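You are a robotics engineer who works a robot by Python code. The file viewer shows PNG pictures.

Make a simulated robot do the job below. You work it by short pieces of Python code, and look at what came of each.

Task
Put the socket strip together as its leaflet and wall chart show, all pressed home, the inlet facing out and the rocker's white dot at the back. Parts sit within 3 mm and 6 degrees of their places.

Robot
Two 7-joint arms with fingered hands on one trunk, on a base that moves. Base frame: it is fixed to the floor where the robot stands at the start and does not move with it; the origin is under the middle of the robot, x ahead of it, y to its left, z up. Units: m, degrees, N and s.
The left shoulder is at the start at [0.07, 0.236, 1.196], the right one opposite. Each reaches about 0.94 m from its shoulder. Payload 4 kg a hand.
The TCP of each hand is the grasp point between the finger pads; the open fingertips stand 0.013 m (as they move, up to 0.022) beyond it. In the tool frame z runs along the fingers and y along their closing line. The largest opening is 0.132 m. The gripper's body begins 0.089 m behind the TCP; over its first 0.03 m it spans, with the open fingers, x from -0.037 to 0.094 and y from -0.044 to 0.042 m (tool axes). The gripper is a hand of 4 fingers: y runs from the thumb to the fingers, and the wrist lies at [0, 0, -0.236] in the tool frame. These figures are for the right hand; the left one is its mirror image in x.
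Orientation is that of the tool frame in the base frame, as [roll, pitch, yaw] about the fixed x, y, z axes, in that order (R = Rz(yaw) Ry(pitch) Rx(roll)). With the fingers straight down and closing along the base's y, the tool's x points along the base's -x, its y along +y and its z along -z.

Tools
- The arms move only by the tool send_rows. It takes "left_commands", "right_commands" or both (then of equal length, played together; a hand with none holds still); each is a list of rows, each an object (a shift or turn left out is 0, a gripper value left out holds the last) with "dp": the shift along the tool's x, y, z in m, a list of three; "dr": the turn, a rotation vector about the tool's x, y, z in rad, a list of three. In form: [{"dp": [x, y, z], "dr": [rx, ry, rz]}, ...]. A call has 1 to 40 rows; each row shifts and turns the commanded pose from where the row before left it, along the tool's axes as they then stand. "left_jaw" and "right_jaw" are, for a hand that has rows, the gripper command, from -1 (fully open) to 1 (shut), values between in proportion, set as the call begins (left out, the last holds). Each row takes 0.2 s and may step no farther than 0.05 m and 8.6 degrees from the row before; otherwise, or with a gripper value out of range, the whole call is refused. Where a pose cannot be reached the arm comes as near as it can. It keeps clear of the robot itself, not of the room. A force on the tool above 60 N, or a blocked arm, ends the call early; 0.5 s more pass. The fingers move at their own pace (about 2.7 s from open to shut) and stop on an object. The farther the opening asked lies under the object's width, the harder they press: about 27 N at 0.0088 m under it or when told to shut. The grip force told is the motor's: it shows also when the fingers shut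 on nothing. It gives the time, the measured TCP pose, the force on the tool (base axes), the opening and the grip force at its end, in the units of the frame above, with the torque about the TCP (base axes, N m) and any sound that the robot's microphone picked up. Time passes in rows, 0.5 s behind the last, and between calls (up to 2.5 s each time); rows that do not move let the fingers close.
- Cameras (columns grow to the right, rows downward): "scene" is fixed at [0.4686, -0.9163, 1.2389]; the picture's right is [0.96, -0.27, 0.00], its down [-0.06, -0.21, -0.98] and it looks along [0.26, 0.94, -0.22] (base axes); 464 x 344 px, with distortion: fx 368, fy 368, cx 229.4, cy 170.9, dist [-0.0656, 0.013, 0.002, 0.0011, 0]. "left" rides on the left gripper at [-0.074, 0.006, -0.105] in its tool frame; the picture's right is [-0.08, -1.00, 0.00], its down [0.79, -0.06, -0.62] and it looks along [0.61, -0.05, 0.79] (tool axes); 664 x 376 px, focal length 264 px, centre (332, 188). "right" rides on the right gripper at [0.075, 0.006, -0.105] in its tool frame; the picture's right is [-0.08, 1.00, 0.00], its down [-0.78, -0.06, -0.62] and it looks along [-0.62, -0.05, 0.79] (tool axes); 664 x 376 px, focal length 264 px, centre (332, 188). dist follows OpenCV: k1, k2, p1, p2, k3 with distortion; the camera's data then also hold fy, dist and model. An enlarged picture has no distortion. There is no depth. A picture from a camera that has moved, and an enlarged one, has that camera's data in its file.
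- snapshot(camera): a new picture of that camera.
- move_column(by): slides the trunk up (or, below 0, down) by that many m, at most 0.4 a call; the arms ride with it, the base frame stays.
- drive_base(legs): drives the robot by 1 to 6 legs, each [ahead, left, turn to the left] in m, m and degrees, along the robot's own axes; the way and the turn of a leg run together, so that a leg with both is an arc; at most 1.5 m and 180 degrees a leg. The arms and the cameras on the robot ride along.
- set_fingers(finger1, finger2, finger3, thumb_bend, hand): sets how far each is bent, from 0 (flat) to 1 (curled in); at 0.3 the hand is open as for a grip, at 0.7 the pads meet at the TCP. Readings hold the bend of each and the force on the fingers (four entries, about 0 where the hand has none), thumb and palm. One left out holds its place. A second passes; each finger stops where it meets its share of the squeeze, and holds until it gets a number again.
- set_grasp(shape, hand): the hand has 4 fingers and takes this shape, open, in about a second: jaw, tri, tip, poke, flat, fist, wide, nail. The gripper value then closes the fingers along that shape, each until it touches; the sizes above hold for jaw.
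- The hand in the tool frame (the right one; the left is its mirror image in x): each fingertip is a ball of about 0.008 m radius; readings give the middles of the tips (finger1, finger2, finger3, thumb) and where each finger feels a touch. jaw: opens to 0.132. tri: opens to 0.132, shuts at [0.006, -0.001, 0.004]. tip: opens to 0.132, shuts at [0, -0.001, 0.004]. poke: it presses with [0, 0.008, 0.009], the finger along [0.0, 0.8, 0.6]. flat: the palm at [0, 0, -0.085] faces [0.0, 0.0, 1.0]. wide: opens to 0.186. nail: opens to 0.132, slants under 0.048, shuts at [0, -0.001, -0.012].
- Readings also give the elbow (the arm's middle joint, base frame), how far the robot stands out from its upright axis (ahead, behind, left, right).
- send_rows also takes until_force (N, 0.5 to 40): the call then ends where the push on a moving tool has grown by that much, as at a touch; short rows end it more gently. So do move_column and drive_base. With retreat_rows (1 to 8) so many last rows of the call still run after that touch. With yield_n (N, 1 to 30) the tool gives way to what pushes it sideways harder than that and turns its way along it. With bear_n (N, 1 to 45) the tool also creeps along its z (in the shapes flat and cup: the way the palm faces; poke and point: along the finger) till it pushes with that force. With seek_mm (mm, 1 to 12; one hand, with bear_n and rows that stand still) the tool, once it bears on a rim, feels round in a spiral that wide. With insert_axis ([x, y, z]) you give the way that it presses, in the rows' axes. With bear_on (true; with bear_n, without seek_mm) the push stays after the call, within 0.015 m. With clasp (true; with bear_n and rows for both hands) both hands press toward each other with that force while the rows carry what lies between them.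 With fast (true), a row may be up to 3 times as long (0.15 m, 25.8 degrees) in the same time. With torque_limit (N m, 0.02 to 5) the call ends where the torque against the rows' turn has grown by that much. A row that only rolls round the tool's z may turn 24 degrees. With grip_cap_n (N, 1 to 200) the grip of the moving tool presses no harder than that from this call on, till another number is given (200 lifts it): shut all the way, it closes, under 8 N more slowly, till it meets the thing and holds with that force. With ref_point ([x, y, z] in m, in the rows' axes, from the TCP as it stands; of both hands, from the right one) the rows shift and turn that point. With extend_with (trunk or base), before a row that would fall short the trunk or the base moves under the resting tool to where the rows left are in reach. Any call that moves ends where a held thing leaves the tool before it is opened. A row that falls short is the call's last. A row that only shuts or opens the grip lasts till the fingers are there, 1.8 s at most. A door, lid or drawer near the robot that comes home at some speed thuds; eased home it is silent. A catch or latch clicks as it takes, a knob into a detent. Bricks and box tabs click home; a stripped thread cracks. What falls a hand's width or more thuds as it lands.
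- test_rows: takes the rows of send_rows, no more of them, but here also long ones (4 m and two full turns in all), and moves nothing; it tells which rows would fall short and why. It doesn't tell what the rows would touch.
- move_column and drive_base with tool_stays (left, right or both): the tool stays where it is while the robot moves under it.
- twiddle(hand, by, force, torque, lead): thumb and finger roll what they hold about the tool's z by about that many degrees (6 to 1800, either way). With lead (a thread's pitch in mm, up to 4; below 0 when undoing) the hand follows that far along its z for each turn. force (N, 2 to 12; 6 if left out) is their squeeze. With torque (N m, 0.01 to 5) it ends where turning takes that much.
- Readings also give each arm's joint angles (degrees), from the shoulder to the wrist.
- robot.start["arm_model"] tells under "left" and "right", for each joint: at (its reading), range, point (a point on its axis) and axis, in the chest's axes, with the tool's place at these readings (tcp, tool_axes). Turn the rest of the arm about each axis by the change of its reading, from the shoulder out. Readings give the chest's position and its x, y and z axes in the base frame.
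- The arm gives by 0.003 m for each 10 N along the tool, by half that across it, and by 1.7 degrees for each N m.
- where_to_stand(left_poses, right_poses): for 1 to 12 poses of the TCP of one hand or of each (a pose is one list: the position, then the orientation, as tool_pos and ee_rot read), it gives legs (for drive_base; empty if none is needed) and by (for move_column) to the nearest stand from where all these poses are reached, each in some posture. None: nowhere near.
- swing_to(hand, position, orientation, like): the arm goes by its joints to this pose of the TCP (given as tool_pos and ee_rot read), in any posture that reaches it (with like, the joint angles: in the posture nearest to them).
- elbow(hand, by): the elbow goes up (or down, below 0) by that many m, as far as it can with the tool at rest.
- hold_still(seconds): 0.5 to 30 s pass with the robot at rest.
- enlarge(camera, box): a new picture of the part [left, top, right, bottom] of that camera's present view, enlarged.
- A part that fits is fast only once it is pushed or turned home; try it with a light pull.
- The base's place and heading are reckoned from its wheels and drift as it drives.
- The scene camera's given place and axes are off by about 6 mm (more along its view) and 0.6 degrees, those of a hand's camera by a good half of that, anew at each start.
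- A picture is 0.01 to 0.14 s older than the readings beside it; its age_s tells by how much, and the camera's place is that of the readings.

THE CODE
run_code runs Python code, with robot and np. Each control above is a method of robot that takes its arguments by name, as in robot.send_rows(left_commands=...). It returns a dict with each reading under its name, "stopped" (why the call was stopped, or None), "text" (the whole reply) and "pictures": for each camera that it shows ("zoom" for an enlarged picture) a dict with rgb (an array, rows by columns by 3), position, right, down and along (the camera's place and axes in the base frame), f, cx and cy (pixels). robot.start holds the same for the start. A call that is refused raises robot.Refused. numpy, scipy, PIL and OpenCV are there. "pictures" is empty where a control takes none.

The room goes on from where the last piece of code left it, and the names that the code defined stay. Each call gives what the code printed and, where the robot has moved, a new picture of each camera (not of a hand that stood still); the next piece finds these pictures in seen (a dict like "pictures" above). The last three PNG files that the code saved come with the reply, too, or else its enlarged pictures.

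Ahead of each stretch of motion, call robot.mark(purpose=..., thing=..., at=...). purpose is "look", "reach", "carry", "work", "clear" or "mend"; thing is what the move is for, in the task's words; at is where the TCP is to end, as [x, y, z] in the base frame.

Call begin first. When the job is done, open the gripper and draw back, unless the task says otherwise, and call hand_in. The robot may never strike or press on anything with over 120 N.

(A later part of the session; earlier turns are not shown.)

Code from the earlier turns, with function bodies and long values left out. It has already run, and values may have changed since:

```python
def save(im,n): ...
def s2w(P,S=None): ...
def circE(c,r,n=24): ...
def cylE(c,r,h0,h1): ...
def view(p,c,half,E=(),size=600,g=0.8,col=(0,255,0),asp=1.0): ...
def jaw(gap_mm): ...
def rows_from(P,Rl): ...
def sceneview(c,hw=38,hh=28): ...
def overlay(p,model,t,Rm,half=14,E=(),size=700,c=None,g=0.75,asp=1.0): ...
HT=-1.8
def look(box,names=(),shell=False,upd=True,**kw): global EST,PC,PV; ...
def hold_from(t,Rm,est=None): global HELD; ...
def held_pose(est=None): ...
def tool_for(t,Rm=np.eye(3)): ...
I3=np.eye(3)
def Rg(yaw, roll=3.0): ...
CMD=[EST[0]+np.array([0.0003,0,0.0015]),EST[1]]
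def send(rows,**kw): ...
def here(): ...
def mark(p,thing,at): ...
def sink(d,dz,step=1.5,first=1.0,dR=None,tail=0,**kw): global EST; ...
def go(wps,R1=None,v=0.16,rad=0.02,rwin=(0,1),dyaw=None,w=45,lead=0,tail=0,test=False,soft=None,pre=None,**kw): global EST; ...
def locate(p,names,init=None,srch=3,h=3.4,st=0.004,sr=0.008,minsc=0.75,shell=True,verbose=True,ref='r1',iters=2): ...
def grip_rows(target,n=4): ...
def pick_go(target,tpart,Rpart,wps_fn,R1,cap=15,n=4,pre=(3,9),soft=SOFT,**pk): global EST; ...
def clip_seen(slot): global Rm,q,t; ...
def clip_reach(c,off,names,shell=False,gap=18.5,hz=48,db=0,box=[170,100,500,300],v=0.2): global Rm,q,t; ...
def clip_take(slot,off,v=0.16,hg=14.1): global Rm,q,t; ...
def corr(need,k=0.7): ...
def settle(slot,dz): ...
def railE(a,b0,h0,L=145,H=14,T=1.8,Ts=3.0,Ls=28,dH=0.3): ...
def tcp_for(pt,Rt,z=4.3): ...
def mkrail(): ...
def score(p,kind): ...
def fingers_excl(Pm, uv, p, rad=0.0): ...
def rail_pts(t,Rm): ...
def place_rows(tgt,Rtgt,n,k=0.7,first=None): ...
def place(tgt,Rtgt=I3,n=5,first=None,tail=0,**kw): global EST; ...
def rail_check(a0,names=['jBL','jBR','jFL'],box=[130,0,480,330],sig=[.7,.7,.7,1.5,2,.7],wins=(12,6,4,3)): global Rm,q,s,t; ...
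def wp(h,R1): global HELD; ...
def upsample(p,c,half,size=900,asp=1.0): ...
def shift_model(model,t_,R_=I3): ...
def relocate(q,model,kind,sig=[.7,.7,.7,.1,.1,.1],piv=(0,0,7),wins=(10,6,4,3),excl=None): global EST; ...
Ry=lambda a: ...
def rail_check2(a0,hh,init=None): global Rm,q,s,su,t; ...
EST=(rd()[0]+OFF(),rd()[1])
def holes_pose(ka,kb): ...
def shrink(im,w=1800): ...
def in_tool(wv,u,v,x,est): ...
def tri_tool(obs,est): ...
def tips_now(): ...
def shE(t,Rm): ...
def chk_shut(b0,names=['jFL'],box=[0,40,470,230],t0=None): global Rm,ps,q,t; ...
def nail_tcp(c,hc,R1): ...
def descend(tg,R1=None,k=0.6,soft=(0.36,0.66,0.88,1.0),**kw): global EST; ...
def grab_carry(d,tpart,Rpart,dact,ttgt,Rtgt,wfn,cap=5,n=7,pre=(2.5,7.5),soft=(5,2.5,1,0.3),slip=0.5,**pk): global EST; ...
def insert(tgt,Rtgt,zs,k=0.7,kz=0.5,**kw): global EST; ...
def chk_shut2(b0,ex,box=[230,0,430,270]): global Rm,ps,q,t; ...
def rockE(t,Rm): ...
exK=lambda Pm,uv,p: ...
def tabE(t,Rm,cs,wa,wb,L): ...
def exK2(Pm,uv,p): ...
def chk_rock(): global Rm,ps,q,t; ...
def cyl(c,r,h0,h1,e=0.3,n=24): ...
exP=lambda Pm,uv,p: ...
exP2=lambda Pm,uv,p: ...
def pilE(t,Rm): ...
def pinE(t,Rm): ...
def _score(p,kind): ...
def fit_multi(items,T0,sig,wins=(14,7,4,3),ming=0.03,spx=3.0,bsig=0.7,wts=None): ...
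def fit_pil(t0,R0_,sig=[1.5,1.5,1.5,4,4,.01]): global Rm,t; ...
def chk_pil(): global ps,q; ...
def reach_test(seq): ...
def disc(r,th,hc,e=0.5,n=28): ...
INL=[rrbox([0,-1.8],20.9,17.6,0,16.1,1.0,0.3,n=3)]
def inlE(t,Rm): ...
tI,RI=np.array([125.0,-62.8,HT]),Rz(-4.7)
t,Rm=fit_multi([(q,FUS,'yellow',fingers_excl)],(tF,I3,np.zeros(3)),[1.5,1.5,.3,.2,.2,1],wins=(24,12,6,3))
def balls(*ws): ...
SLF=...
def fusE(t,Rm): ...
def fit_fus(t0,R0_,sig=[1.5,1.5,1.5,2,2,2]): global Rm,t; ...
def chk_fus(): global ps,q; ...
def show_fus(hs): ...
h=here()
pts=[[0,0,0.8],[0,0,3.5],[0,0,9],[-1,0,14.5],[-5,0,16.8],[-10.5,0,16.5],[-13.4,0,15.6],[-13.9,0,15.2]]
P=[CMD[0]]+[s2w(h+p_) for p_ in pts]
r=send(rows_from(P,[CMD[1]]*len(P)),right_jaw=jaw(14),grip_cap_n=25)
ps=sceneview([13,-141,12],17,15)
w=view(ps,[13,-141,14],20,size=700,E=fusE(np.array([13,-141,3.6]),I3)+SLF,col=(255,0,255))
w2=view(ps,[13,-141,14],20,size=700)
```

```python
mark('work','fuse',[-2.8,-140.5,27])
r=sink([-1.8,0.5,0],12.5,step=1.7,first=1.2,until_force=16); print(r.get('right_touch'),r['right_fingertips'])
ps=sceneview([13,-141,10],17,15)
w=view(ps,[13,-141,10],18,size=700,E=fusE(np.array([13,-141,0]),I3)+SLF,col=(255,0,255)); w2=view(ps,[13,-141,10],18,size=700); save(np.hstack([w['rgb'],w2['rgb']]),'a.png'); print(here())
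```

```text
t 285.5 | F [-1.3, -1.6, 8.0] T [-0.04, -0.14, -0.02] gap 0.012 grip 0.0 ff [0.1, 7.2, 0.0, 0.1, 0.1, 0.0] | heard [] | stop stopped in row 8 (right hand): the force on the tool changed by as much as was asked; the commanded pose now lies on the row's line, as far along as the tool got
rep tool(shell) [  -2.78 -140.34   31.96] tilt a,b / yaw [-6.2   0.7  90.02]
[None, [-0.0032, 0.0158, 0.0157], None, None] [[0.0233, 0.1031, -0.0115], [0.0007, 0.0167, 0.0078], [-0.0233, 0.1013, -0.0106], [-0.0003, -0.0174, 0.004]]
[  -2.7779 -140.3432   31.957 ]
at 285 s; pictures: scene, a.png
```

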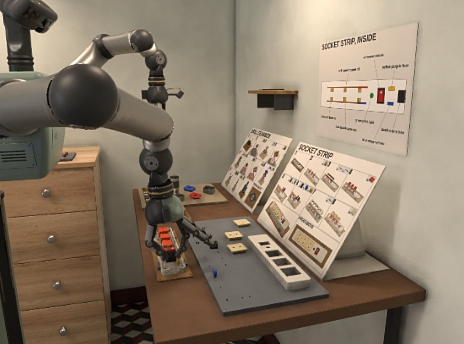

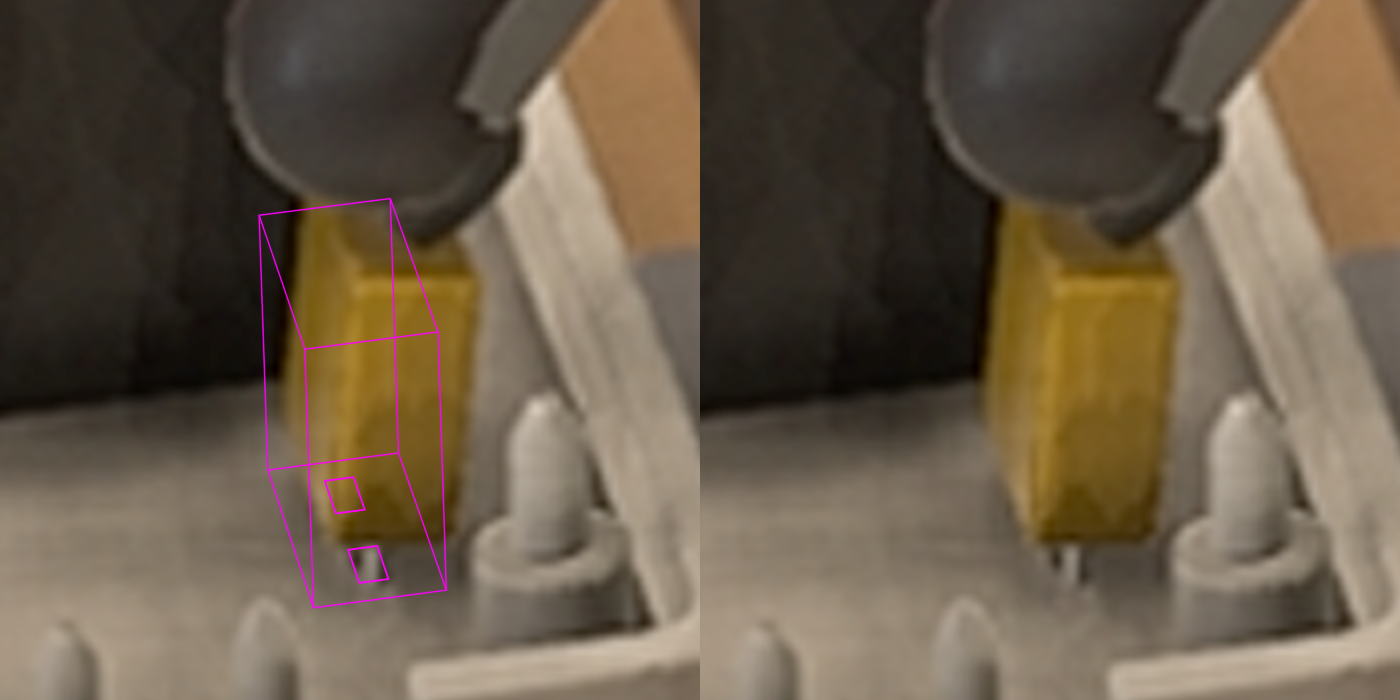

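```python
mark('mend','fuse',here()+[-2.4,0,0])
h=here(); P=[CMD[0]]+[s2w(h+p_) for p_ in([-1.3,0,0],[-2.4,0,0])]
r=send(rows_from(P,[CMD[1]]*3)); print(r.get('right_touch'),r['right_fingertips'],r['right_bend'])
q=look([250,60,530,240],['jBR'],shell=['v1','v2','t0','t1']); tips_now()
ps=sceneview([13,-141,10],17,15)
def show2(hb):
    w=view(ps,[13,-141,10],18,size=640,E=fusE(np.array([13,-141,hb]),I3)+SLF,col=(255,0,255)); w2=view(ps,[13,-141,10],18,size=640); w3=view(q,[13,-141,14],18,size=640,E=fusE(np.array([13,-141,hb]),I3),col=(255,0,255)); save(np.hstack([w['rgb'],w2['rgb'],w3['rgb']]),'a.png'); print(here())
show2(3.2)
```

```text
t 286.4 | F [0.4, -2.4, 7.4] T [-0.07, -0.11, -0.01] gap 0.0147 grip 0.0 ff [0.0, 8.1, 0.1, 0.0, 0.0, 0.0] | heard [] | stop None
[None, [-0.0051, 0.0158, 0.0146], None, None] [[0.0233, 0.1031, -0.0115], [-0.0004, 0.0174, 0.0056], [-0.0233, 0.1013, -0.0106], [-0.0003, -0.0174, 0.004]] [0.0, 0.65, 0.01, 0.66]
loc ['v2', 't0', 't1'] dx [-0.49 -0.73  0.75] [ 0.05 -0.02  0.08] res px [0.  0.1 0.1]
r97 tool(shell) [  -4.33 -141.17   29.27] tilt a,b / yaw [-6.23  0.81 90.03]
   off [-4.17 -0.03  0.93]
tips f1,f2,f3,th [  96.9 -117.5   51.5] [  13.6 -141.6   25.6] [  95.2 -164.1   51.1] [ -21.2 -141.6   23.4]
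[  -5.1779 -140.3432   31.957 ]
at 287 s; pictures: scene, a.png
```

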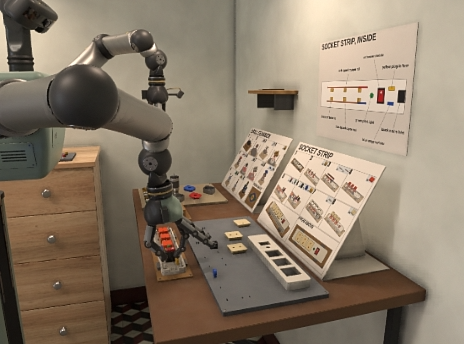

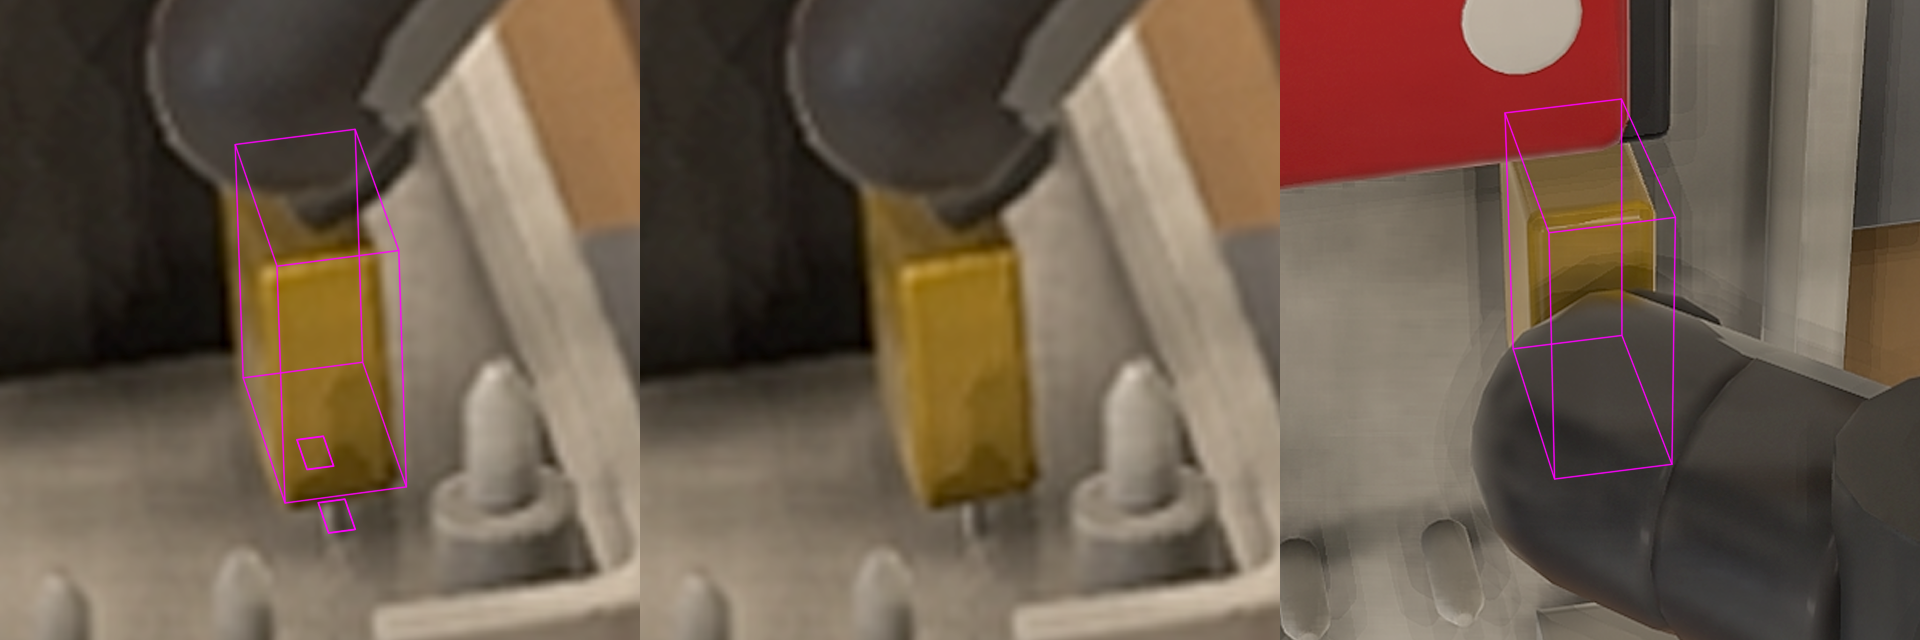

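```python
CMD[0]=s2w([-4.9,-141.0,27.0]); CMD[1]=EST[1].copy()
mark('work','fuse',[-4.5,-141,26])
r=sink([0,-0.3,0],7.0,step=1.2,first=1.0); print(r.get('right_touch'),r['right_fingertips'])
q=look([250,60,530,240],['jBR'],shell=['v1','v2','t0','t1']); tips_now()
ps=sceneview([13,-141,10],17,15); show2(0)
```

```text
t 288.4 | F [0.3, -2.5, 13.4] T [-0.03, -0.18, -0.04] gap 0.015 grip 0.0 ff [0.1, 13.9, 0.0, 0.0, 0.1, 0.0] | heard ['snap'] | stop None
rep tool(shell) [  -3.42 -141.23   25.2 ] tilt a,b / yaw [-6.5   0.7  90.12]
[None, [-0.0008, 0.0127, 0.0123], None, None] [[0.0233, 0.1031, -0.0115], [-0.0003, 0.0137, 0.0044], [-0.0233, 0.1013, -0.0106], [-0.0003, -0.0174, 0.004]]
loc ['v2', 't0', 't1'] dx [-0.05 -0.15 -0.2 ] [ 0.09 -0.04  0.02] res px [0.1 0.1 0.2]
r98 tool(shell) [  -3.52 -141.44   25.44] tilt a,b / yaw [-6.49  0.79 90.04]
   off [-3.83 -0.09  1.89]
tips f1,f2,f3,th [  97.6 -117.8   48.2] [  10.6 -141.8   22.6] [  95.9 -164.4   47.8] [ -20.4 -141.8   19.5]
[  -4.9 -141.3   20. ]
at 288 s; pictures: scene, right, a.png
```

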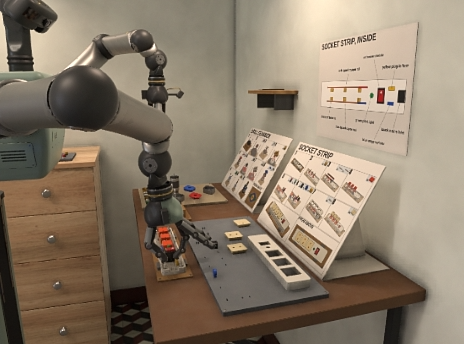

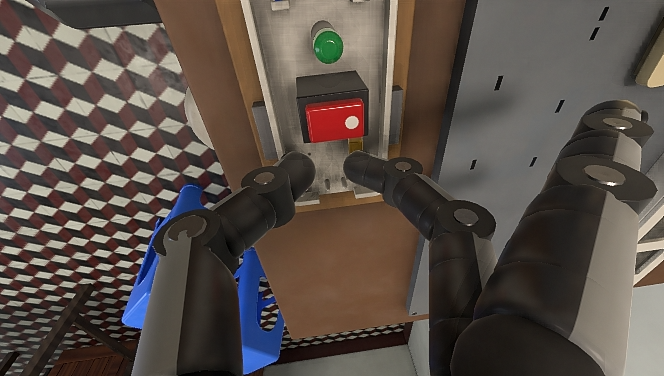

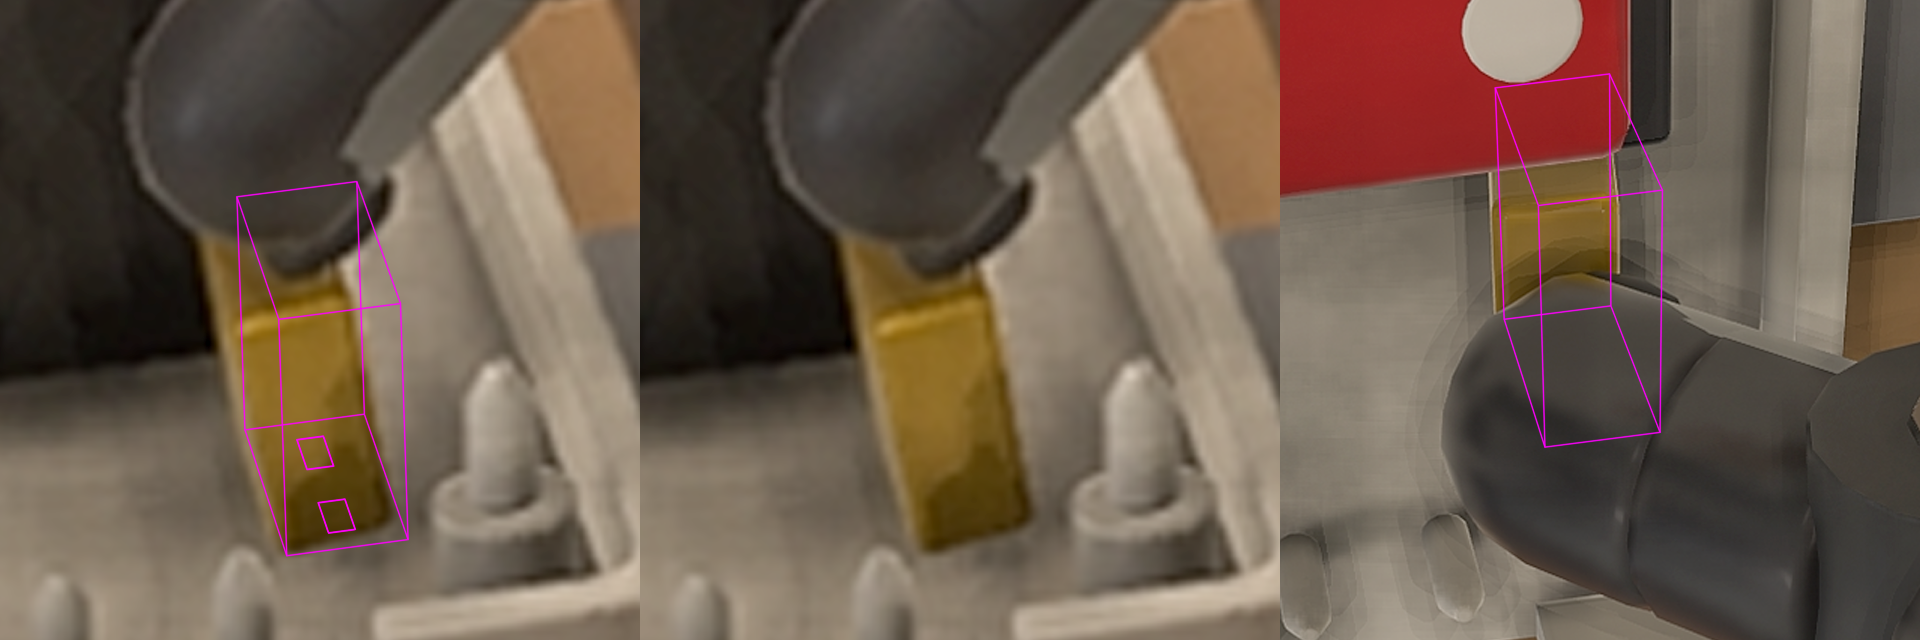

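```python
h=here(); P=[CMD[0]]+[s2w(h+p_) for p_ in([1.3,0,0],[2.4,0,0])]
r=send(rows_from(P,[CMD[1]]*3)); print(r.get('right_touch'),r['right_fingertips'],r['right_bend'])
q=look([250,60,530,240],['jBR'],shell=['v1','v2','t0','t1']); tips_now()
ps=sceneview([13,-141,10],17,15); show2(0)
```

```text
t 289.3 | F [-0.3, -1.3, 14.9] T [-0.01, -0.16, -0.03] gap 0.0141 grip 0.1 ff [0.0, 15.4, 0.0, 0.0, 0.0, 0.1] | heard [] | stop None
[None, [-0.0007, 0.0106, 0.0132], None, None] [[0.0233, 0.1031, -0.0115], [-0.0004, 0.0129, 0.0039], [-0.0233, 0.1013, -0.0106], [-0.0003, -0.0174, 0.004]] [0.0, 0.67, 0.01, 0.66]
loc ['v2', 't0', 't1'] dx [ 0.04  0.44 -1.09] [ 0.   -0.03  0.08] res px [0.1 0.  0. ]
r99 tool(shell) [  -1.22 -141.43   26.97] tilt a,b / yaw [-6.48  0.76 90.13]
   off [-3.93  0.1   2.87]
tips f1,f2,f3,th [  99.9 -117.6   49.7] [  12.  -141.8   24.6] [  98.3 -164.2   49.2] [ -18.1 -141.8   21. ]
[  -2.5 -141.3   20. ]
at 290 s; pictures: scene, a.png
```

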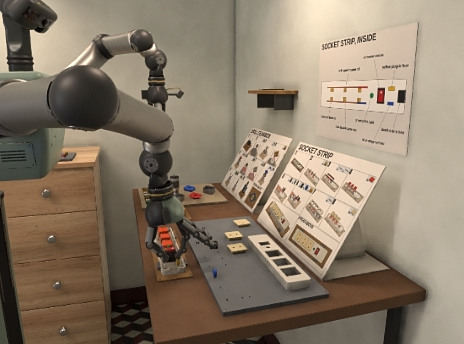

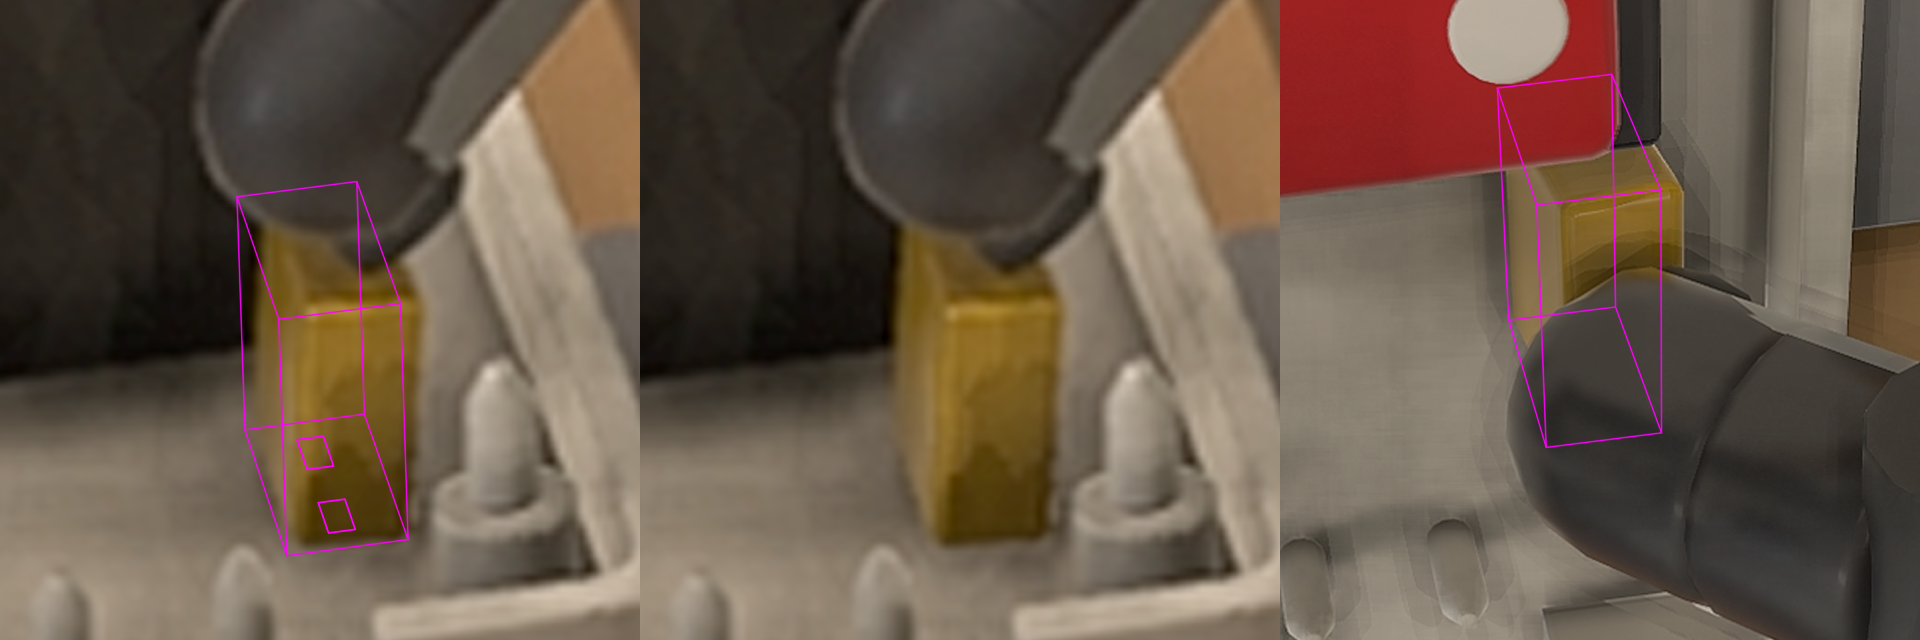

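```python
r=sink([-0.5,0,0],3.0,step=1.0,first=1.0); print(r.get('right_touch'),r['right_fingertips'])
q=look([250,60,530,240],['jBR'],shell=['v1','v2','t0','t1']); tips_now()
ps=sceneview([13,-141,10],17,15); show2(0)
```

```text
t 290.7 | F [-1.1, -3.6, 21.9] T [-0.07, -0.32, -0.03] gap 0.0134 grip 0.0 ff [0.0, 21.2, 0.0, 0.0, 0.0, 0.0] | heard [] | stop None
rep tool(shell) [  -1.42 -140.89   26.31] tilt a,b / yaw [-6.8   0.8  90.02]
[None, [0.0, 0.0139, 0.0134], None, None] [[0.0233, 0.1031, -0.0115], [-0.0004, 0.0149, 0.0052], [-0.0233, 0.1013, -0.0106], [-0.0003, -0.0174, 0.004]]
loc ['v2', 't0', 't1'] dx [0.22 0.35 0.68] [ 0.04 -0.01  0.05] res px [0.  0.1 0. ]
r100 tool(shell) [  -1.59 -141.43   26.72] tilt a,b / yaw [-6.79  0.78 90.1 ]
   off [-3.65 -0.97  1.57]
tips f1,f2,f3,th [  99.4 -117.6   50. ] [  13.8 -141.9   23.3] [  97.8 -164.3   49.5] [ -18.4 -141.8   20.7]
[  -3.  -141.3   17. ]
at 291 s; pictures: scene, a.png
```

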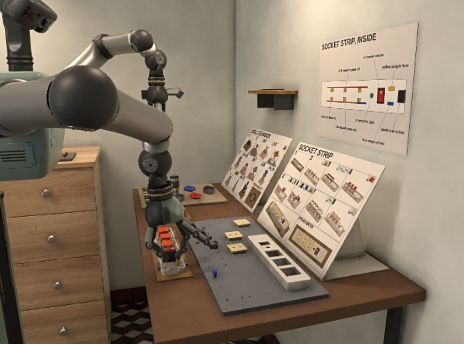

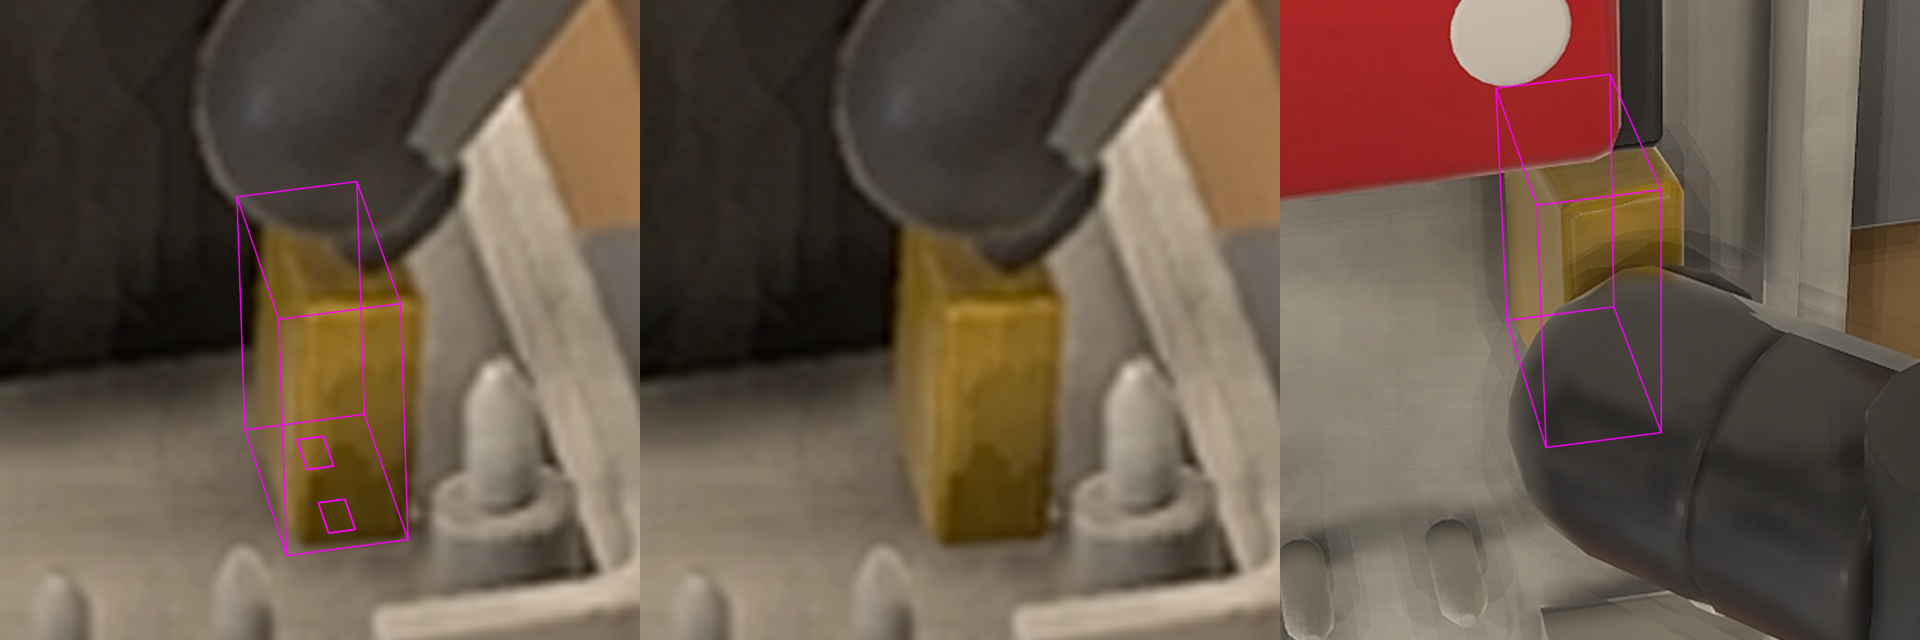

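```python
h=here(); P=[CMD[0]]+[s2w(h+p_) for p_ in([-0.7,0.3,0],[-1.2,0.5,0])]
r=send(rows_from(P,[CMD[1]]*3)); print(r.get('right_touch'),r['right_fingertips'],r['right_bend'])
q=look([250,60,530,240],['jBR'],shell=['v1','v2','t0','t1']); tips_now()
ps=sceneview([13,-141,10],17,15); show2(0)
```

```text
t 291.3 | F [0.2, -4.3, 21.8] T [-0.02, -0.34, -0.04] gap 0.0164 grip 0.0 ff [0.0, 21.4, 0.0, 0.0, 0.0, 0.0] | heard [] | stop None
[None, [0.0006, 0.0147, 0.0124], None, None] [[0.0233, 0.1031, -0.0115], [-0.0002, 0.0159, 0.004], [-0.0233, 0.1013, -0.0106], [-0.0003, -0.0174, 0.004]] [0.0, 0.65, 0.01, 0.66]
loc ['v2', 't0', 't1'] dx [-0.1   0.38 -0.3 ] [ 0.03 -0.04  0.18] res px [0.1 0.  0.1]
r101 tool(shell) [  -2.35 -141.38   25.72] tilt a,b / yaw [-6.83  0.76 90.06]
   off [-3.84 -0.39  2.32]
tips f1,f2,f3,th [  98.6 -117.7   49.1] [  13.9 -141.6   23.6] [  97.  -164.3   48.6] [ -19.1 -141.8   19.7]
[  -4.2 -140.8   17. ]
at 291 s; pictures: scene, right, a.png
```

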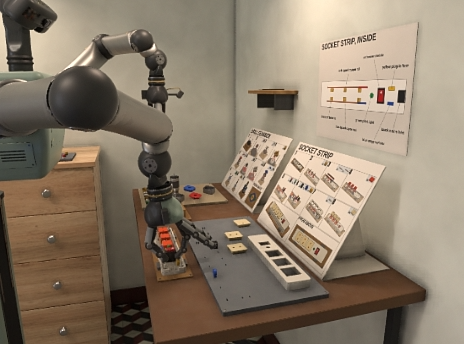

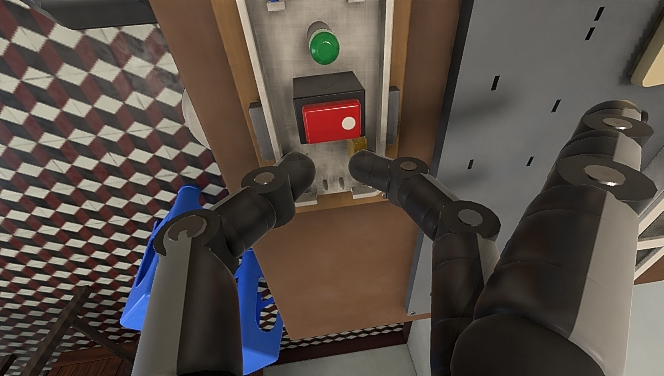

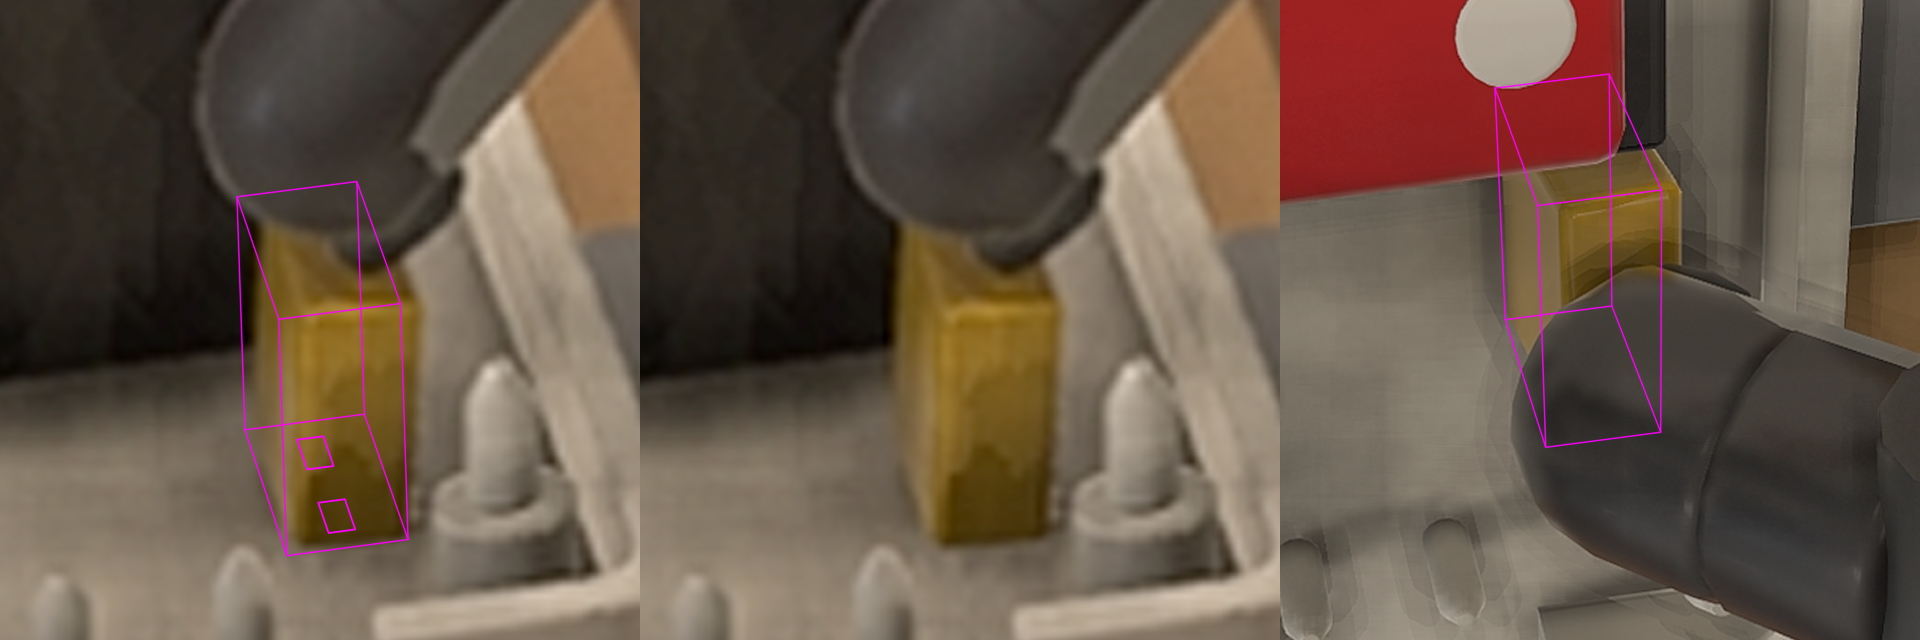

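```python
h=here(); mark('clear','fuse',h+[0,0,14])
P=[CMD[0]]+[s2w(h+p_) for p_ in([0.2,-0.3,3.5],[0.4,-0.5,7],[0.4,-0.5,10.5],[0.4,-0.5,13])]
r=send(rows_from(P,[CMD[1]]*5)); print(r.get('right_touch'),r['right_fingertips'],r['right_bend'])
q=look([250,60,530,240],['jBR'],shell=['v1','v2','t0','t1']); tips_now()
ps=sceneview([13,-141,10],17,15); show2(0)
```

```text
t 292.5 | F [0.4, -0.5, 0.2] T [0.0, 0.01, 0.0] gap 0.0132 grip 0.0 ff [0.1, 0.1, 0.0, 0.0, 0.0, 0.0] | heard [] | stop None
None [[0.0233, 0.1031, -0.0115], [0.001, 0.0171, 0.0064], [-0.0233, 0.1013, -0.0106], [-0.0003, -0.0174, 0.004]] [0.0, 0.64, 0.01, 0.66]
loc ['v2', 't0', 't1'] dx [-0.45 -0.32  0.34] [ 0.09 -0.05 -0.01] res px [0.1 0.2 0.3]
r102 tool(shell) [  -3.04 -141.31   30.51] tilt a,b / yaw [-5.88  0.68 90.1 ]
   off [-4.06 -0.35  1.5 ]
tips f1,f2,f3,th [  98.3 -117.6   52.2] [  14.6 -140.3   25.9] [  96.7 -164.2   51.7] [ -19.9 -141.7   24.8]
[  -3.8 -141.3   30. ]
at 292 s; pictures: scene, right, a.png
```

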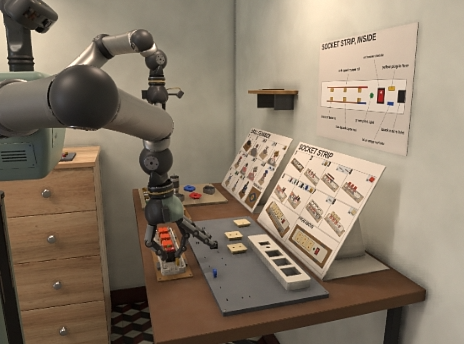

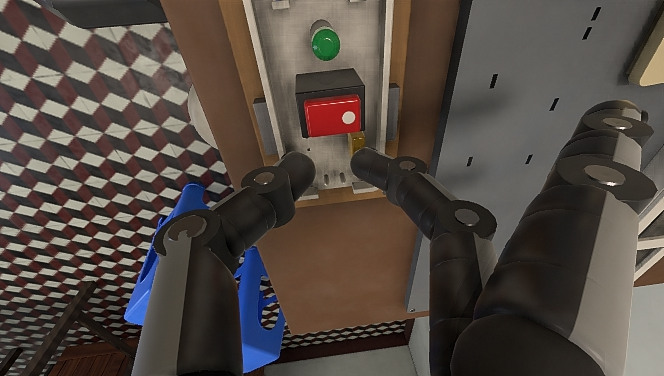

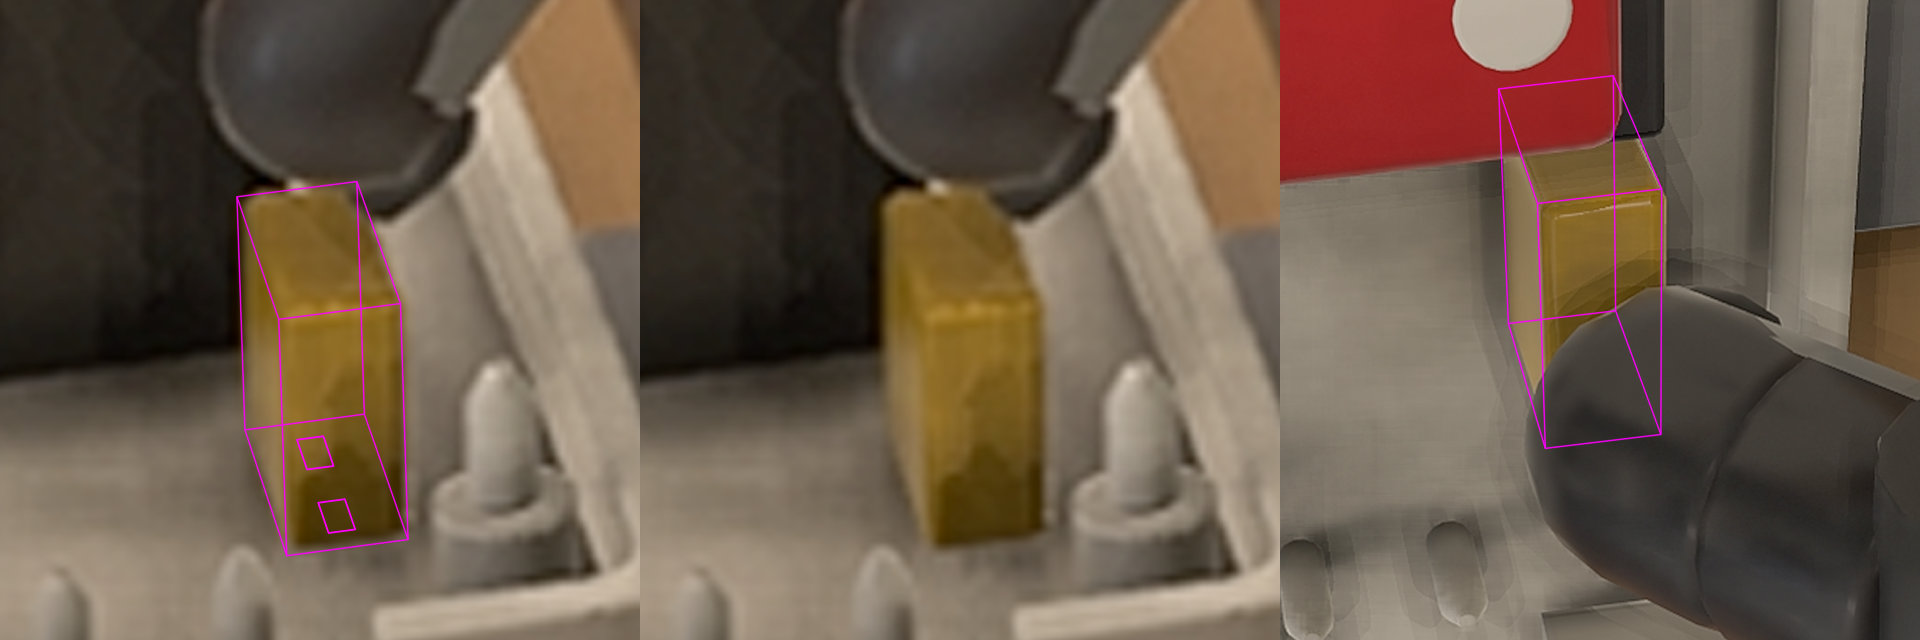

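```python
cI=tI+RI@np.array([0,-1.8,0]); R1=Rg(175.3,2.5)
tg=tcp_for([cI[0],cI[1]+0.7,HT+13.0],R1,4.4); print(tg)
mark('reach','inlet',tg)
h=here()
r=go([h+[3,0,23],[tg[0]-14,tg[1]-8,48],tg+[0,0,18],tg],R1,v=0.2,rad=0.022,right_jaw=jaw(27),rwin=(0.1,0.8),w=60,soft=(5,2,0.5))
print(r['right_fingertips'],r['right_bend'],r.get('right_touch'))
q=look([150,20,430,240],[],shell=['t0','t1','t2','t3']); tips_now()
t,Rm=fit_multi([(q,INL,'dark',lambda Pm,uv,p:fingers_excl(Pm,uv,p))],(tI,RI,np.zeros(3)),[1.5,1.5,.2,.2,.2,2],wins=(24,12,6,3),ming=0.015)
ps=sceneview(cI+[0,0,10],18,15)
w=overlay(q,INL,t,Rm,24,size=700,asp=1.3,E=inlE(t,Rm)); w2=view(ps,cI+[0,0,10],24,size=700,asp=1.3,E=inlE(t,Rm),col=(255,0,255))
balls(w,w2); save(np.hstack([w['rgb'],w2['rgb']]),'a.png'); print(here())
```

```text
[124.8368 -64.0852  15.5958]
t 297.6 | F [-0.4, -0.5, 0.5] T [-0.03, 0.02, 0.01] gap 0.0262 grip 0.0 ff [0.0, 0.0, 0.1, 0.0, 0.0, 0.0] | heard [] | stop None
rep tool(shell) [124.53 -63.51  15.45] tilt a,b / yaw [ -2.9   -0.7  175.32]
[[0.0233, 0.1031, -0.0115], [0.0006, 0.0207, 0.0053], [-0.0233, 0.1013, -0.0106], [-0.0002, -0.0218, 0.0043]] [0.0, 0.62, 0.01, 0.62] None
loc ['t0', 't2'] dx [ 0.54  0.45 -0.38] [ 0.03 -0.02  0.03] res px [0.  0.1]
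r103 tool(shell) [125.11 -62.83  15.79] tilt a,b / yaw [ -2.98  -0.61 175.4 ]
   off [-3.66  0.24  2.49]
tips f1,f2,f3,th [110.3  41.1  32.9] [126.1 -41.9  11.6] [156.6  35.6  31.4] [123.5 -84.3  10.4]
 fit n [164] res [0.29] x [ 0.25  0.96 -0.05 -0.05 -0.    0.41 -0.46] -> t [125.25 -61.84  -1.85] rot [-0.05 -0.01 -4.29]
[124.8368 -64.0852  15.5958]
at 298 s; pictures: scene, right, a.png
```

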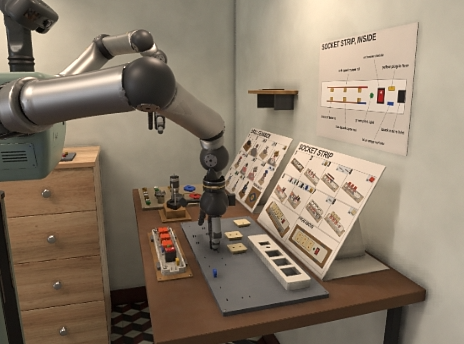

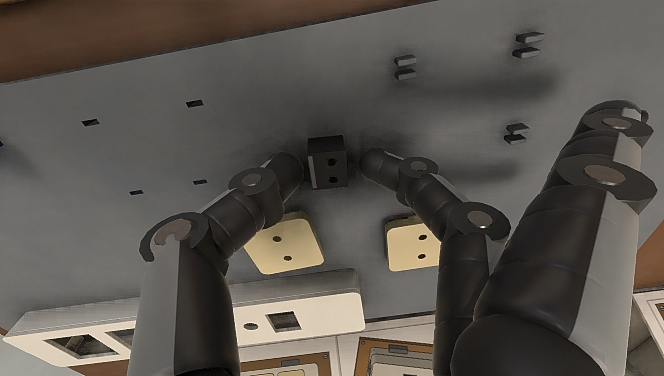

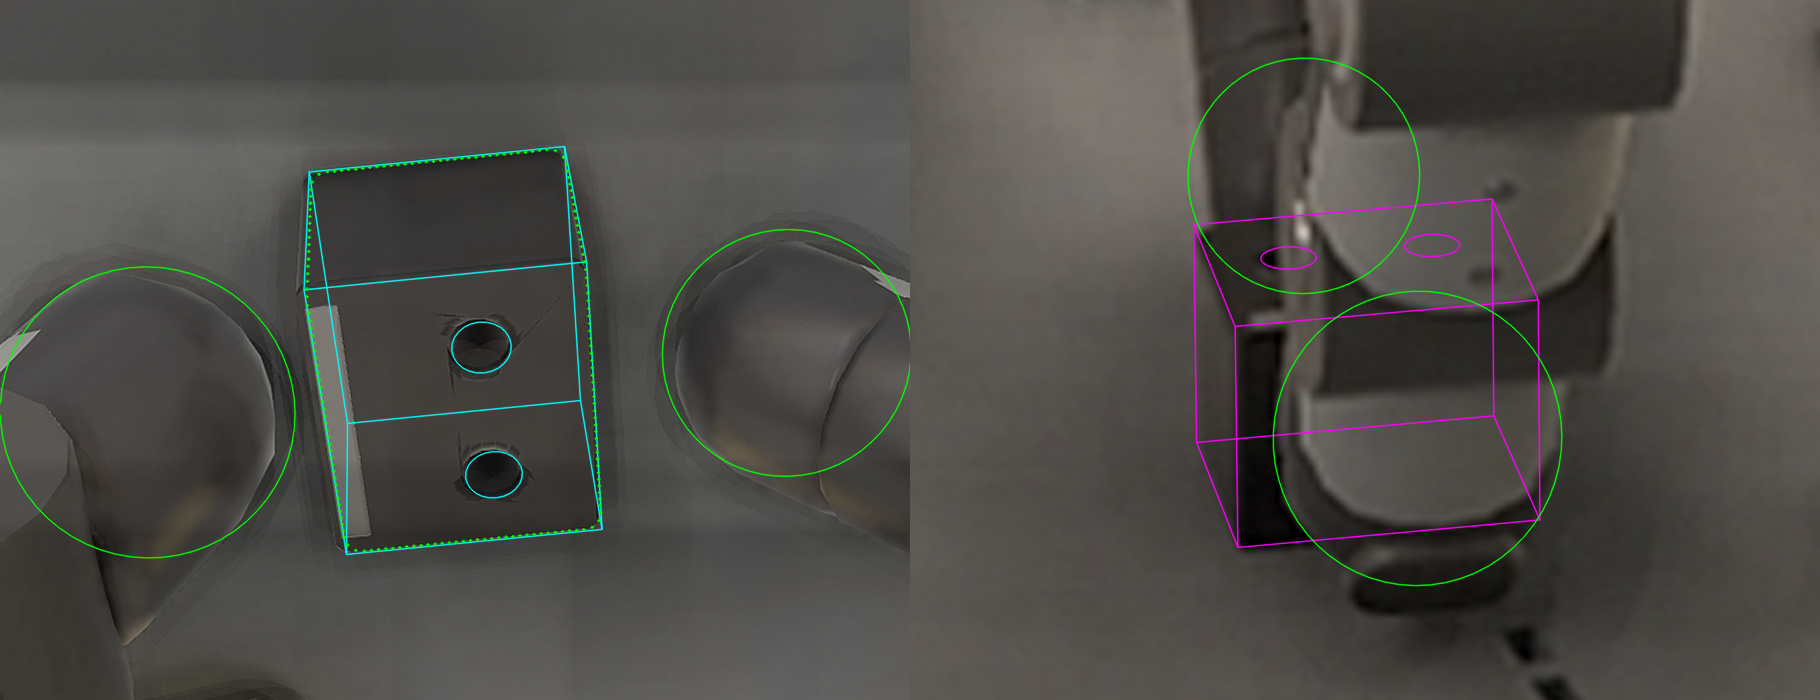

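```python
tI,RI=t.copy(),Rm.copy()
mark('carry','inlet',[0,-166,17])
r=grab_carry([0,-0.3,0],tI+[0,0.6,0],RI,[0,-0.6,0],[0,-165,11.5],I3,lambda h,g:[h+[-3,-2,35],g+[2,0,24]],cap=14,n=4,pre=(3,9),slip=-0.8,v=0.17,rad=0.016,rwin=(0.1,0.8),w=45)
q=look([220,40,430,240],['jFR','jBR'],shell=True); tips_now()
IPIN=cylE([5,-165],1.5,0,8.7)+cylE([-5,-165],1.5,0,8.7)
def fit_inl(t0,R0_,sig=[1,1,1.5,2,2,2]):
    global t,Rm
    psu=upsample(ps,t0+[0,0,6],24,size=600)
    t,Rm=fit_multi([(q,INL,'dark',lambda Pm,uv,p:fingers_excl(Pm,uv,p)),(psu,INL,'dark',lambda Pm,uv,p:(Pm[:,2]>10)|((Pm[:,2]<2)&(np.abs(Pm[:,0])<8.5)))],(t0,R0_,np.array([0,-1.8,12.])),sig,wins=(20,10,5,3),ming=0.02)
    E=inlE(t,Rm)+IPIN+[(a@Rm.T+t,b@Rm.T+t) for s in(-5,5) for a,b in circE([s,0,0],1.9)]
    w=view(q,t+[0,0,6],20,size=640,asp=1.0,E=E,col=(255,0,255),g=0.6); w2=view(ps,t+[0,0,3],20,size=640,asp=1.0,E=E,col=(255,0,255)); w3=view(ps,t+[0,0,3],20,size=640,asp=1.0)
    save(np.hstack([w['rgb'],w2['rgb'],w3['rgb']]),'a.png'); print('cmd',here().round(2))
t0,R0_=held_pose(); ps=sceneview(t0+[0,0,4],17,17); fit_inl(t0,R0_)
```

```text
held in tool [-0.14  1.31 16.93] [-3.04 -0.6   0.34]
19 rows; goal [   0.03 -167.21   28.34]
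t 302.1 | F [0.6, -0.7, -0.7] T [0.05, -0.01, -0.02] gap 0.0142 grip 14.0 ff [0.0, 12.8, 0.1, 0.1, 12.7, 0.0] | heard [] | stop None
rep tool(shell) [  -0.97 -166.49   29.15] tilt a,b / yaw [ -3.5   -1.5  179.82]
  touch [None, [-0.0001, 0.0092, 0.0057], None, [0.0003, -0.0084, 0.0033]] [0.26, 0.67, 0.18, 0.66] [[0.0227, 0.0789, 0.0031], [-0.0004, 0.0144, 0.0049], [-0.0218, 0.0846, 0.0004], [-0.0003, -0.0161, 0.0019]]
loc ['v1', 'v2', 'jFR'] dx [-0.1  -0.31  0.58] [-0.01 -0.02  0.07] res px [0.  0.1 0.1]
r104 tool(shell) [  -0.39 -166.77   28.12] tilt a,b / yaw [ -3.36  -1.45 179.76]
   off [-3.84 -0.33  1.18]
tips f1,f2,f3,th [-22.7 -87.7  30.2] [  -0.  -152.1   24.1] [ 21.9 -82.4  32.1] [  -0.2 -182.7   25.3]
 fit n [127, 52] res [0.22, 0.74] x [-0.68 -0.17  1.05  0.24 -3.49  0.29 -0.54  0.02] -> t [  -0.63 -164.58   12.36] rot [ 0.56 -2.66  0.36]
cmd [   0.03 -167.21   28.34]
at 302 s; pictures: scene, right, a.png
```

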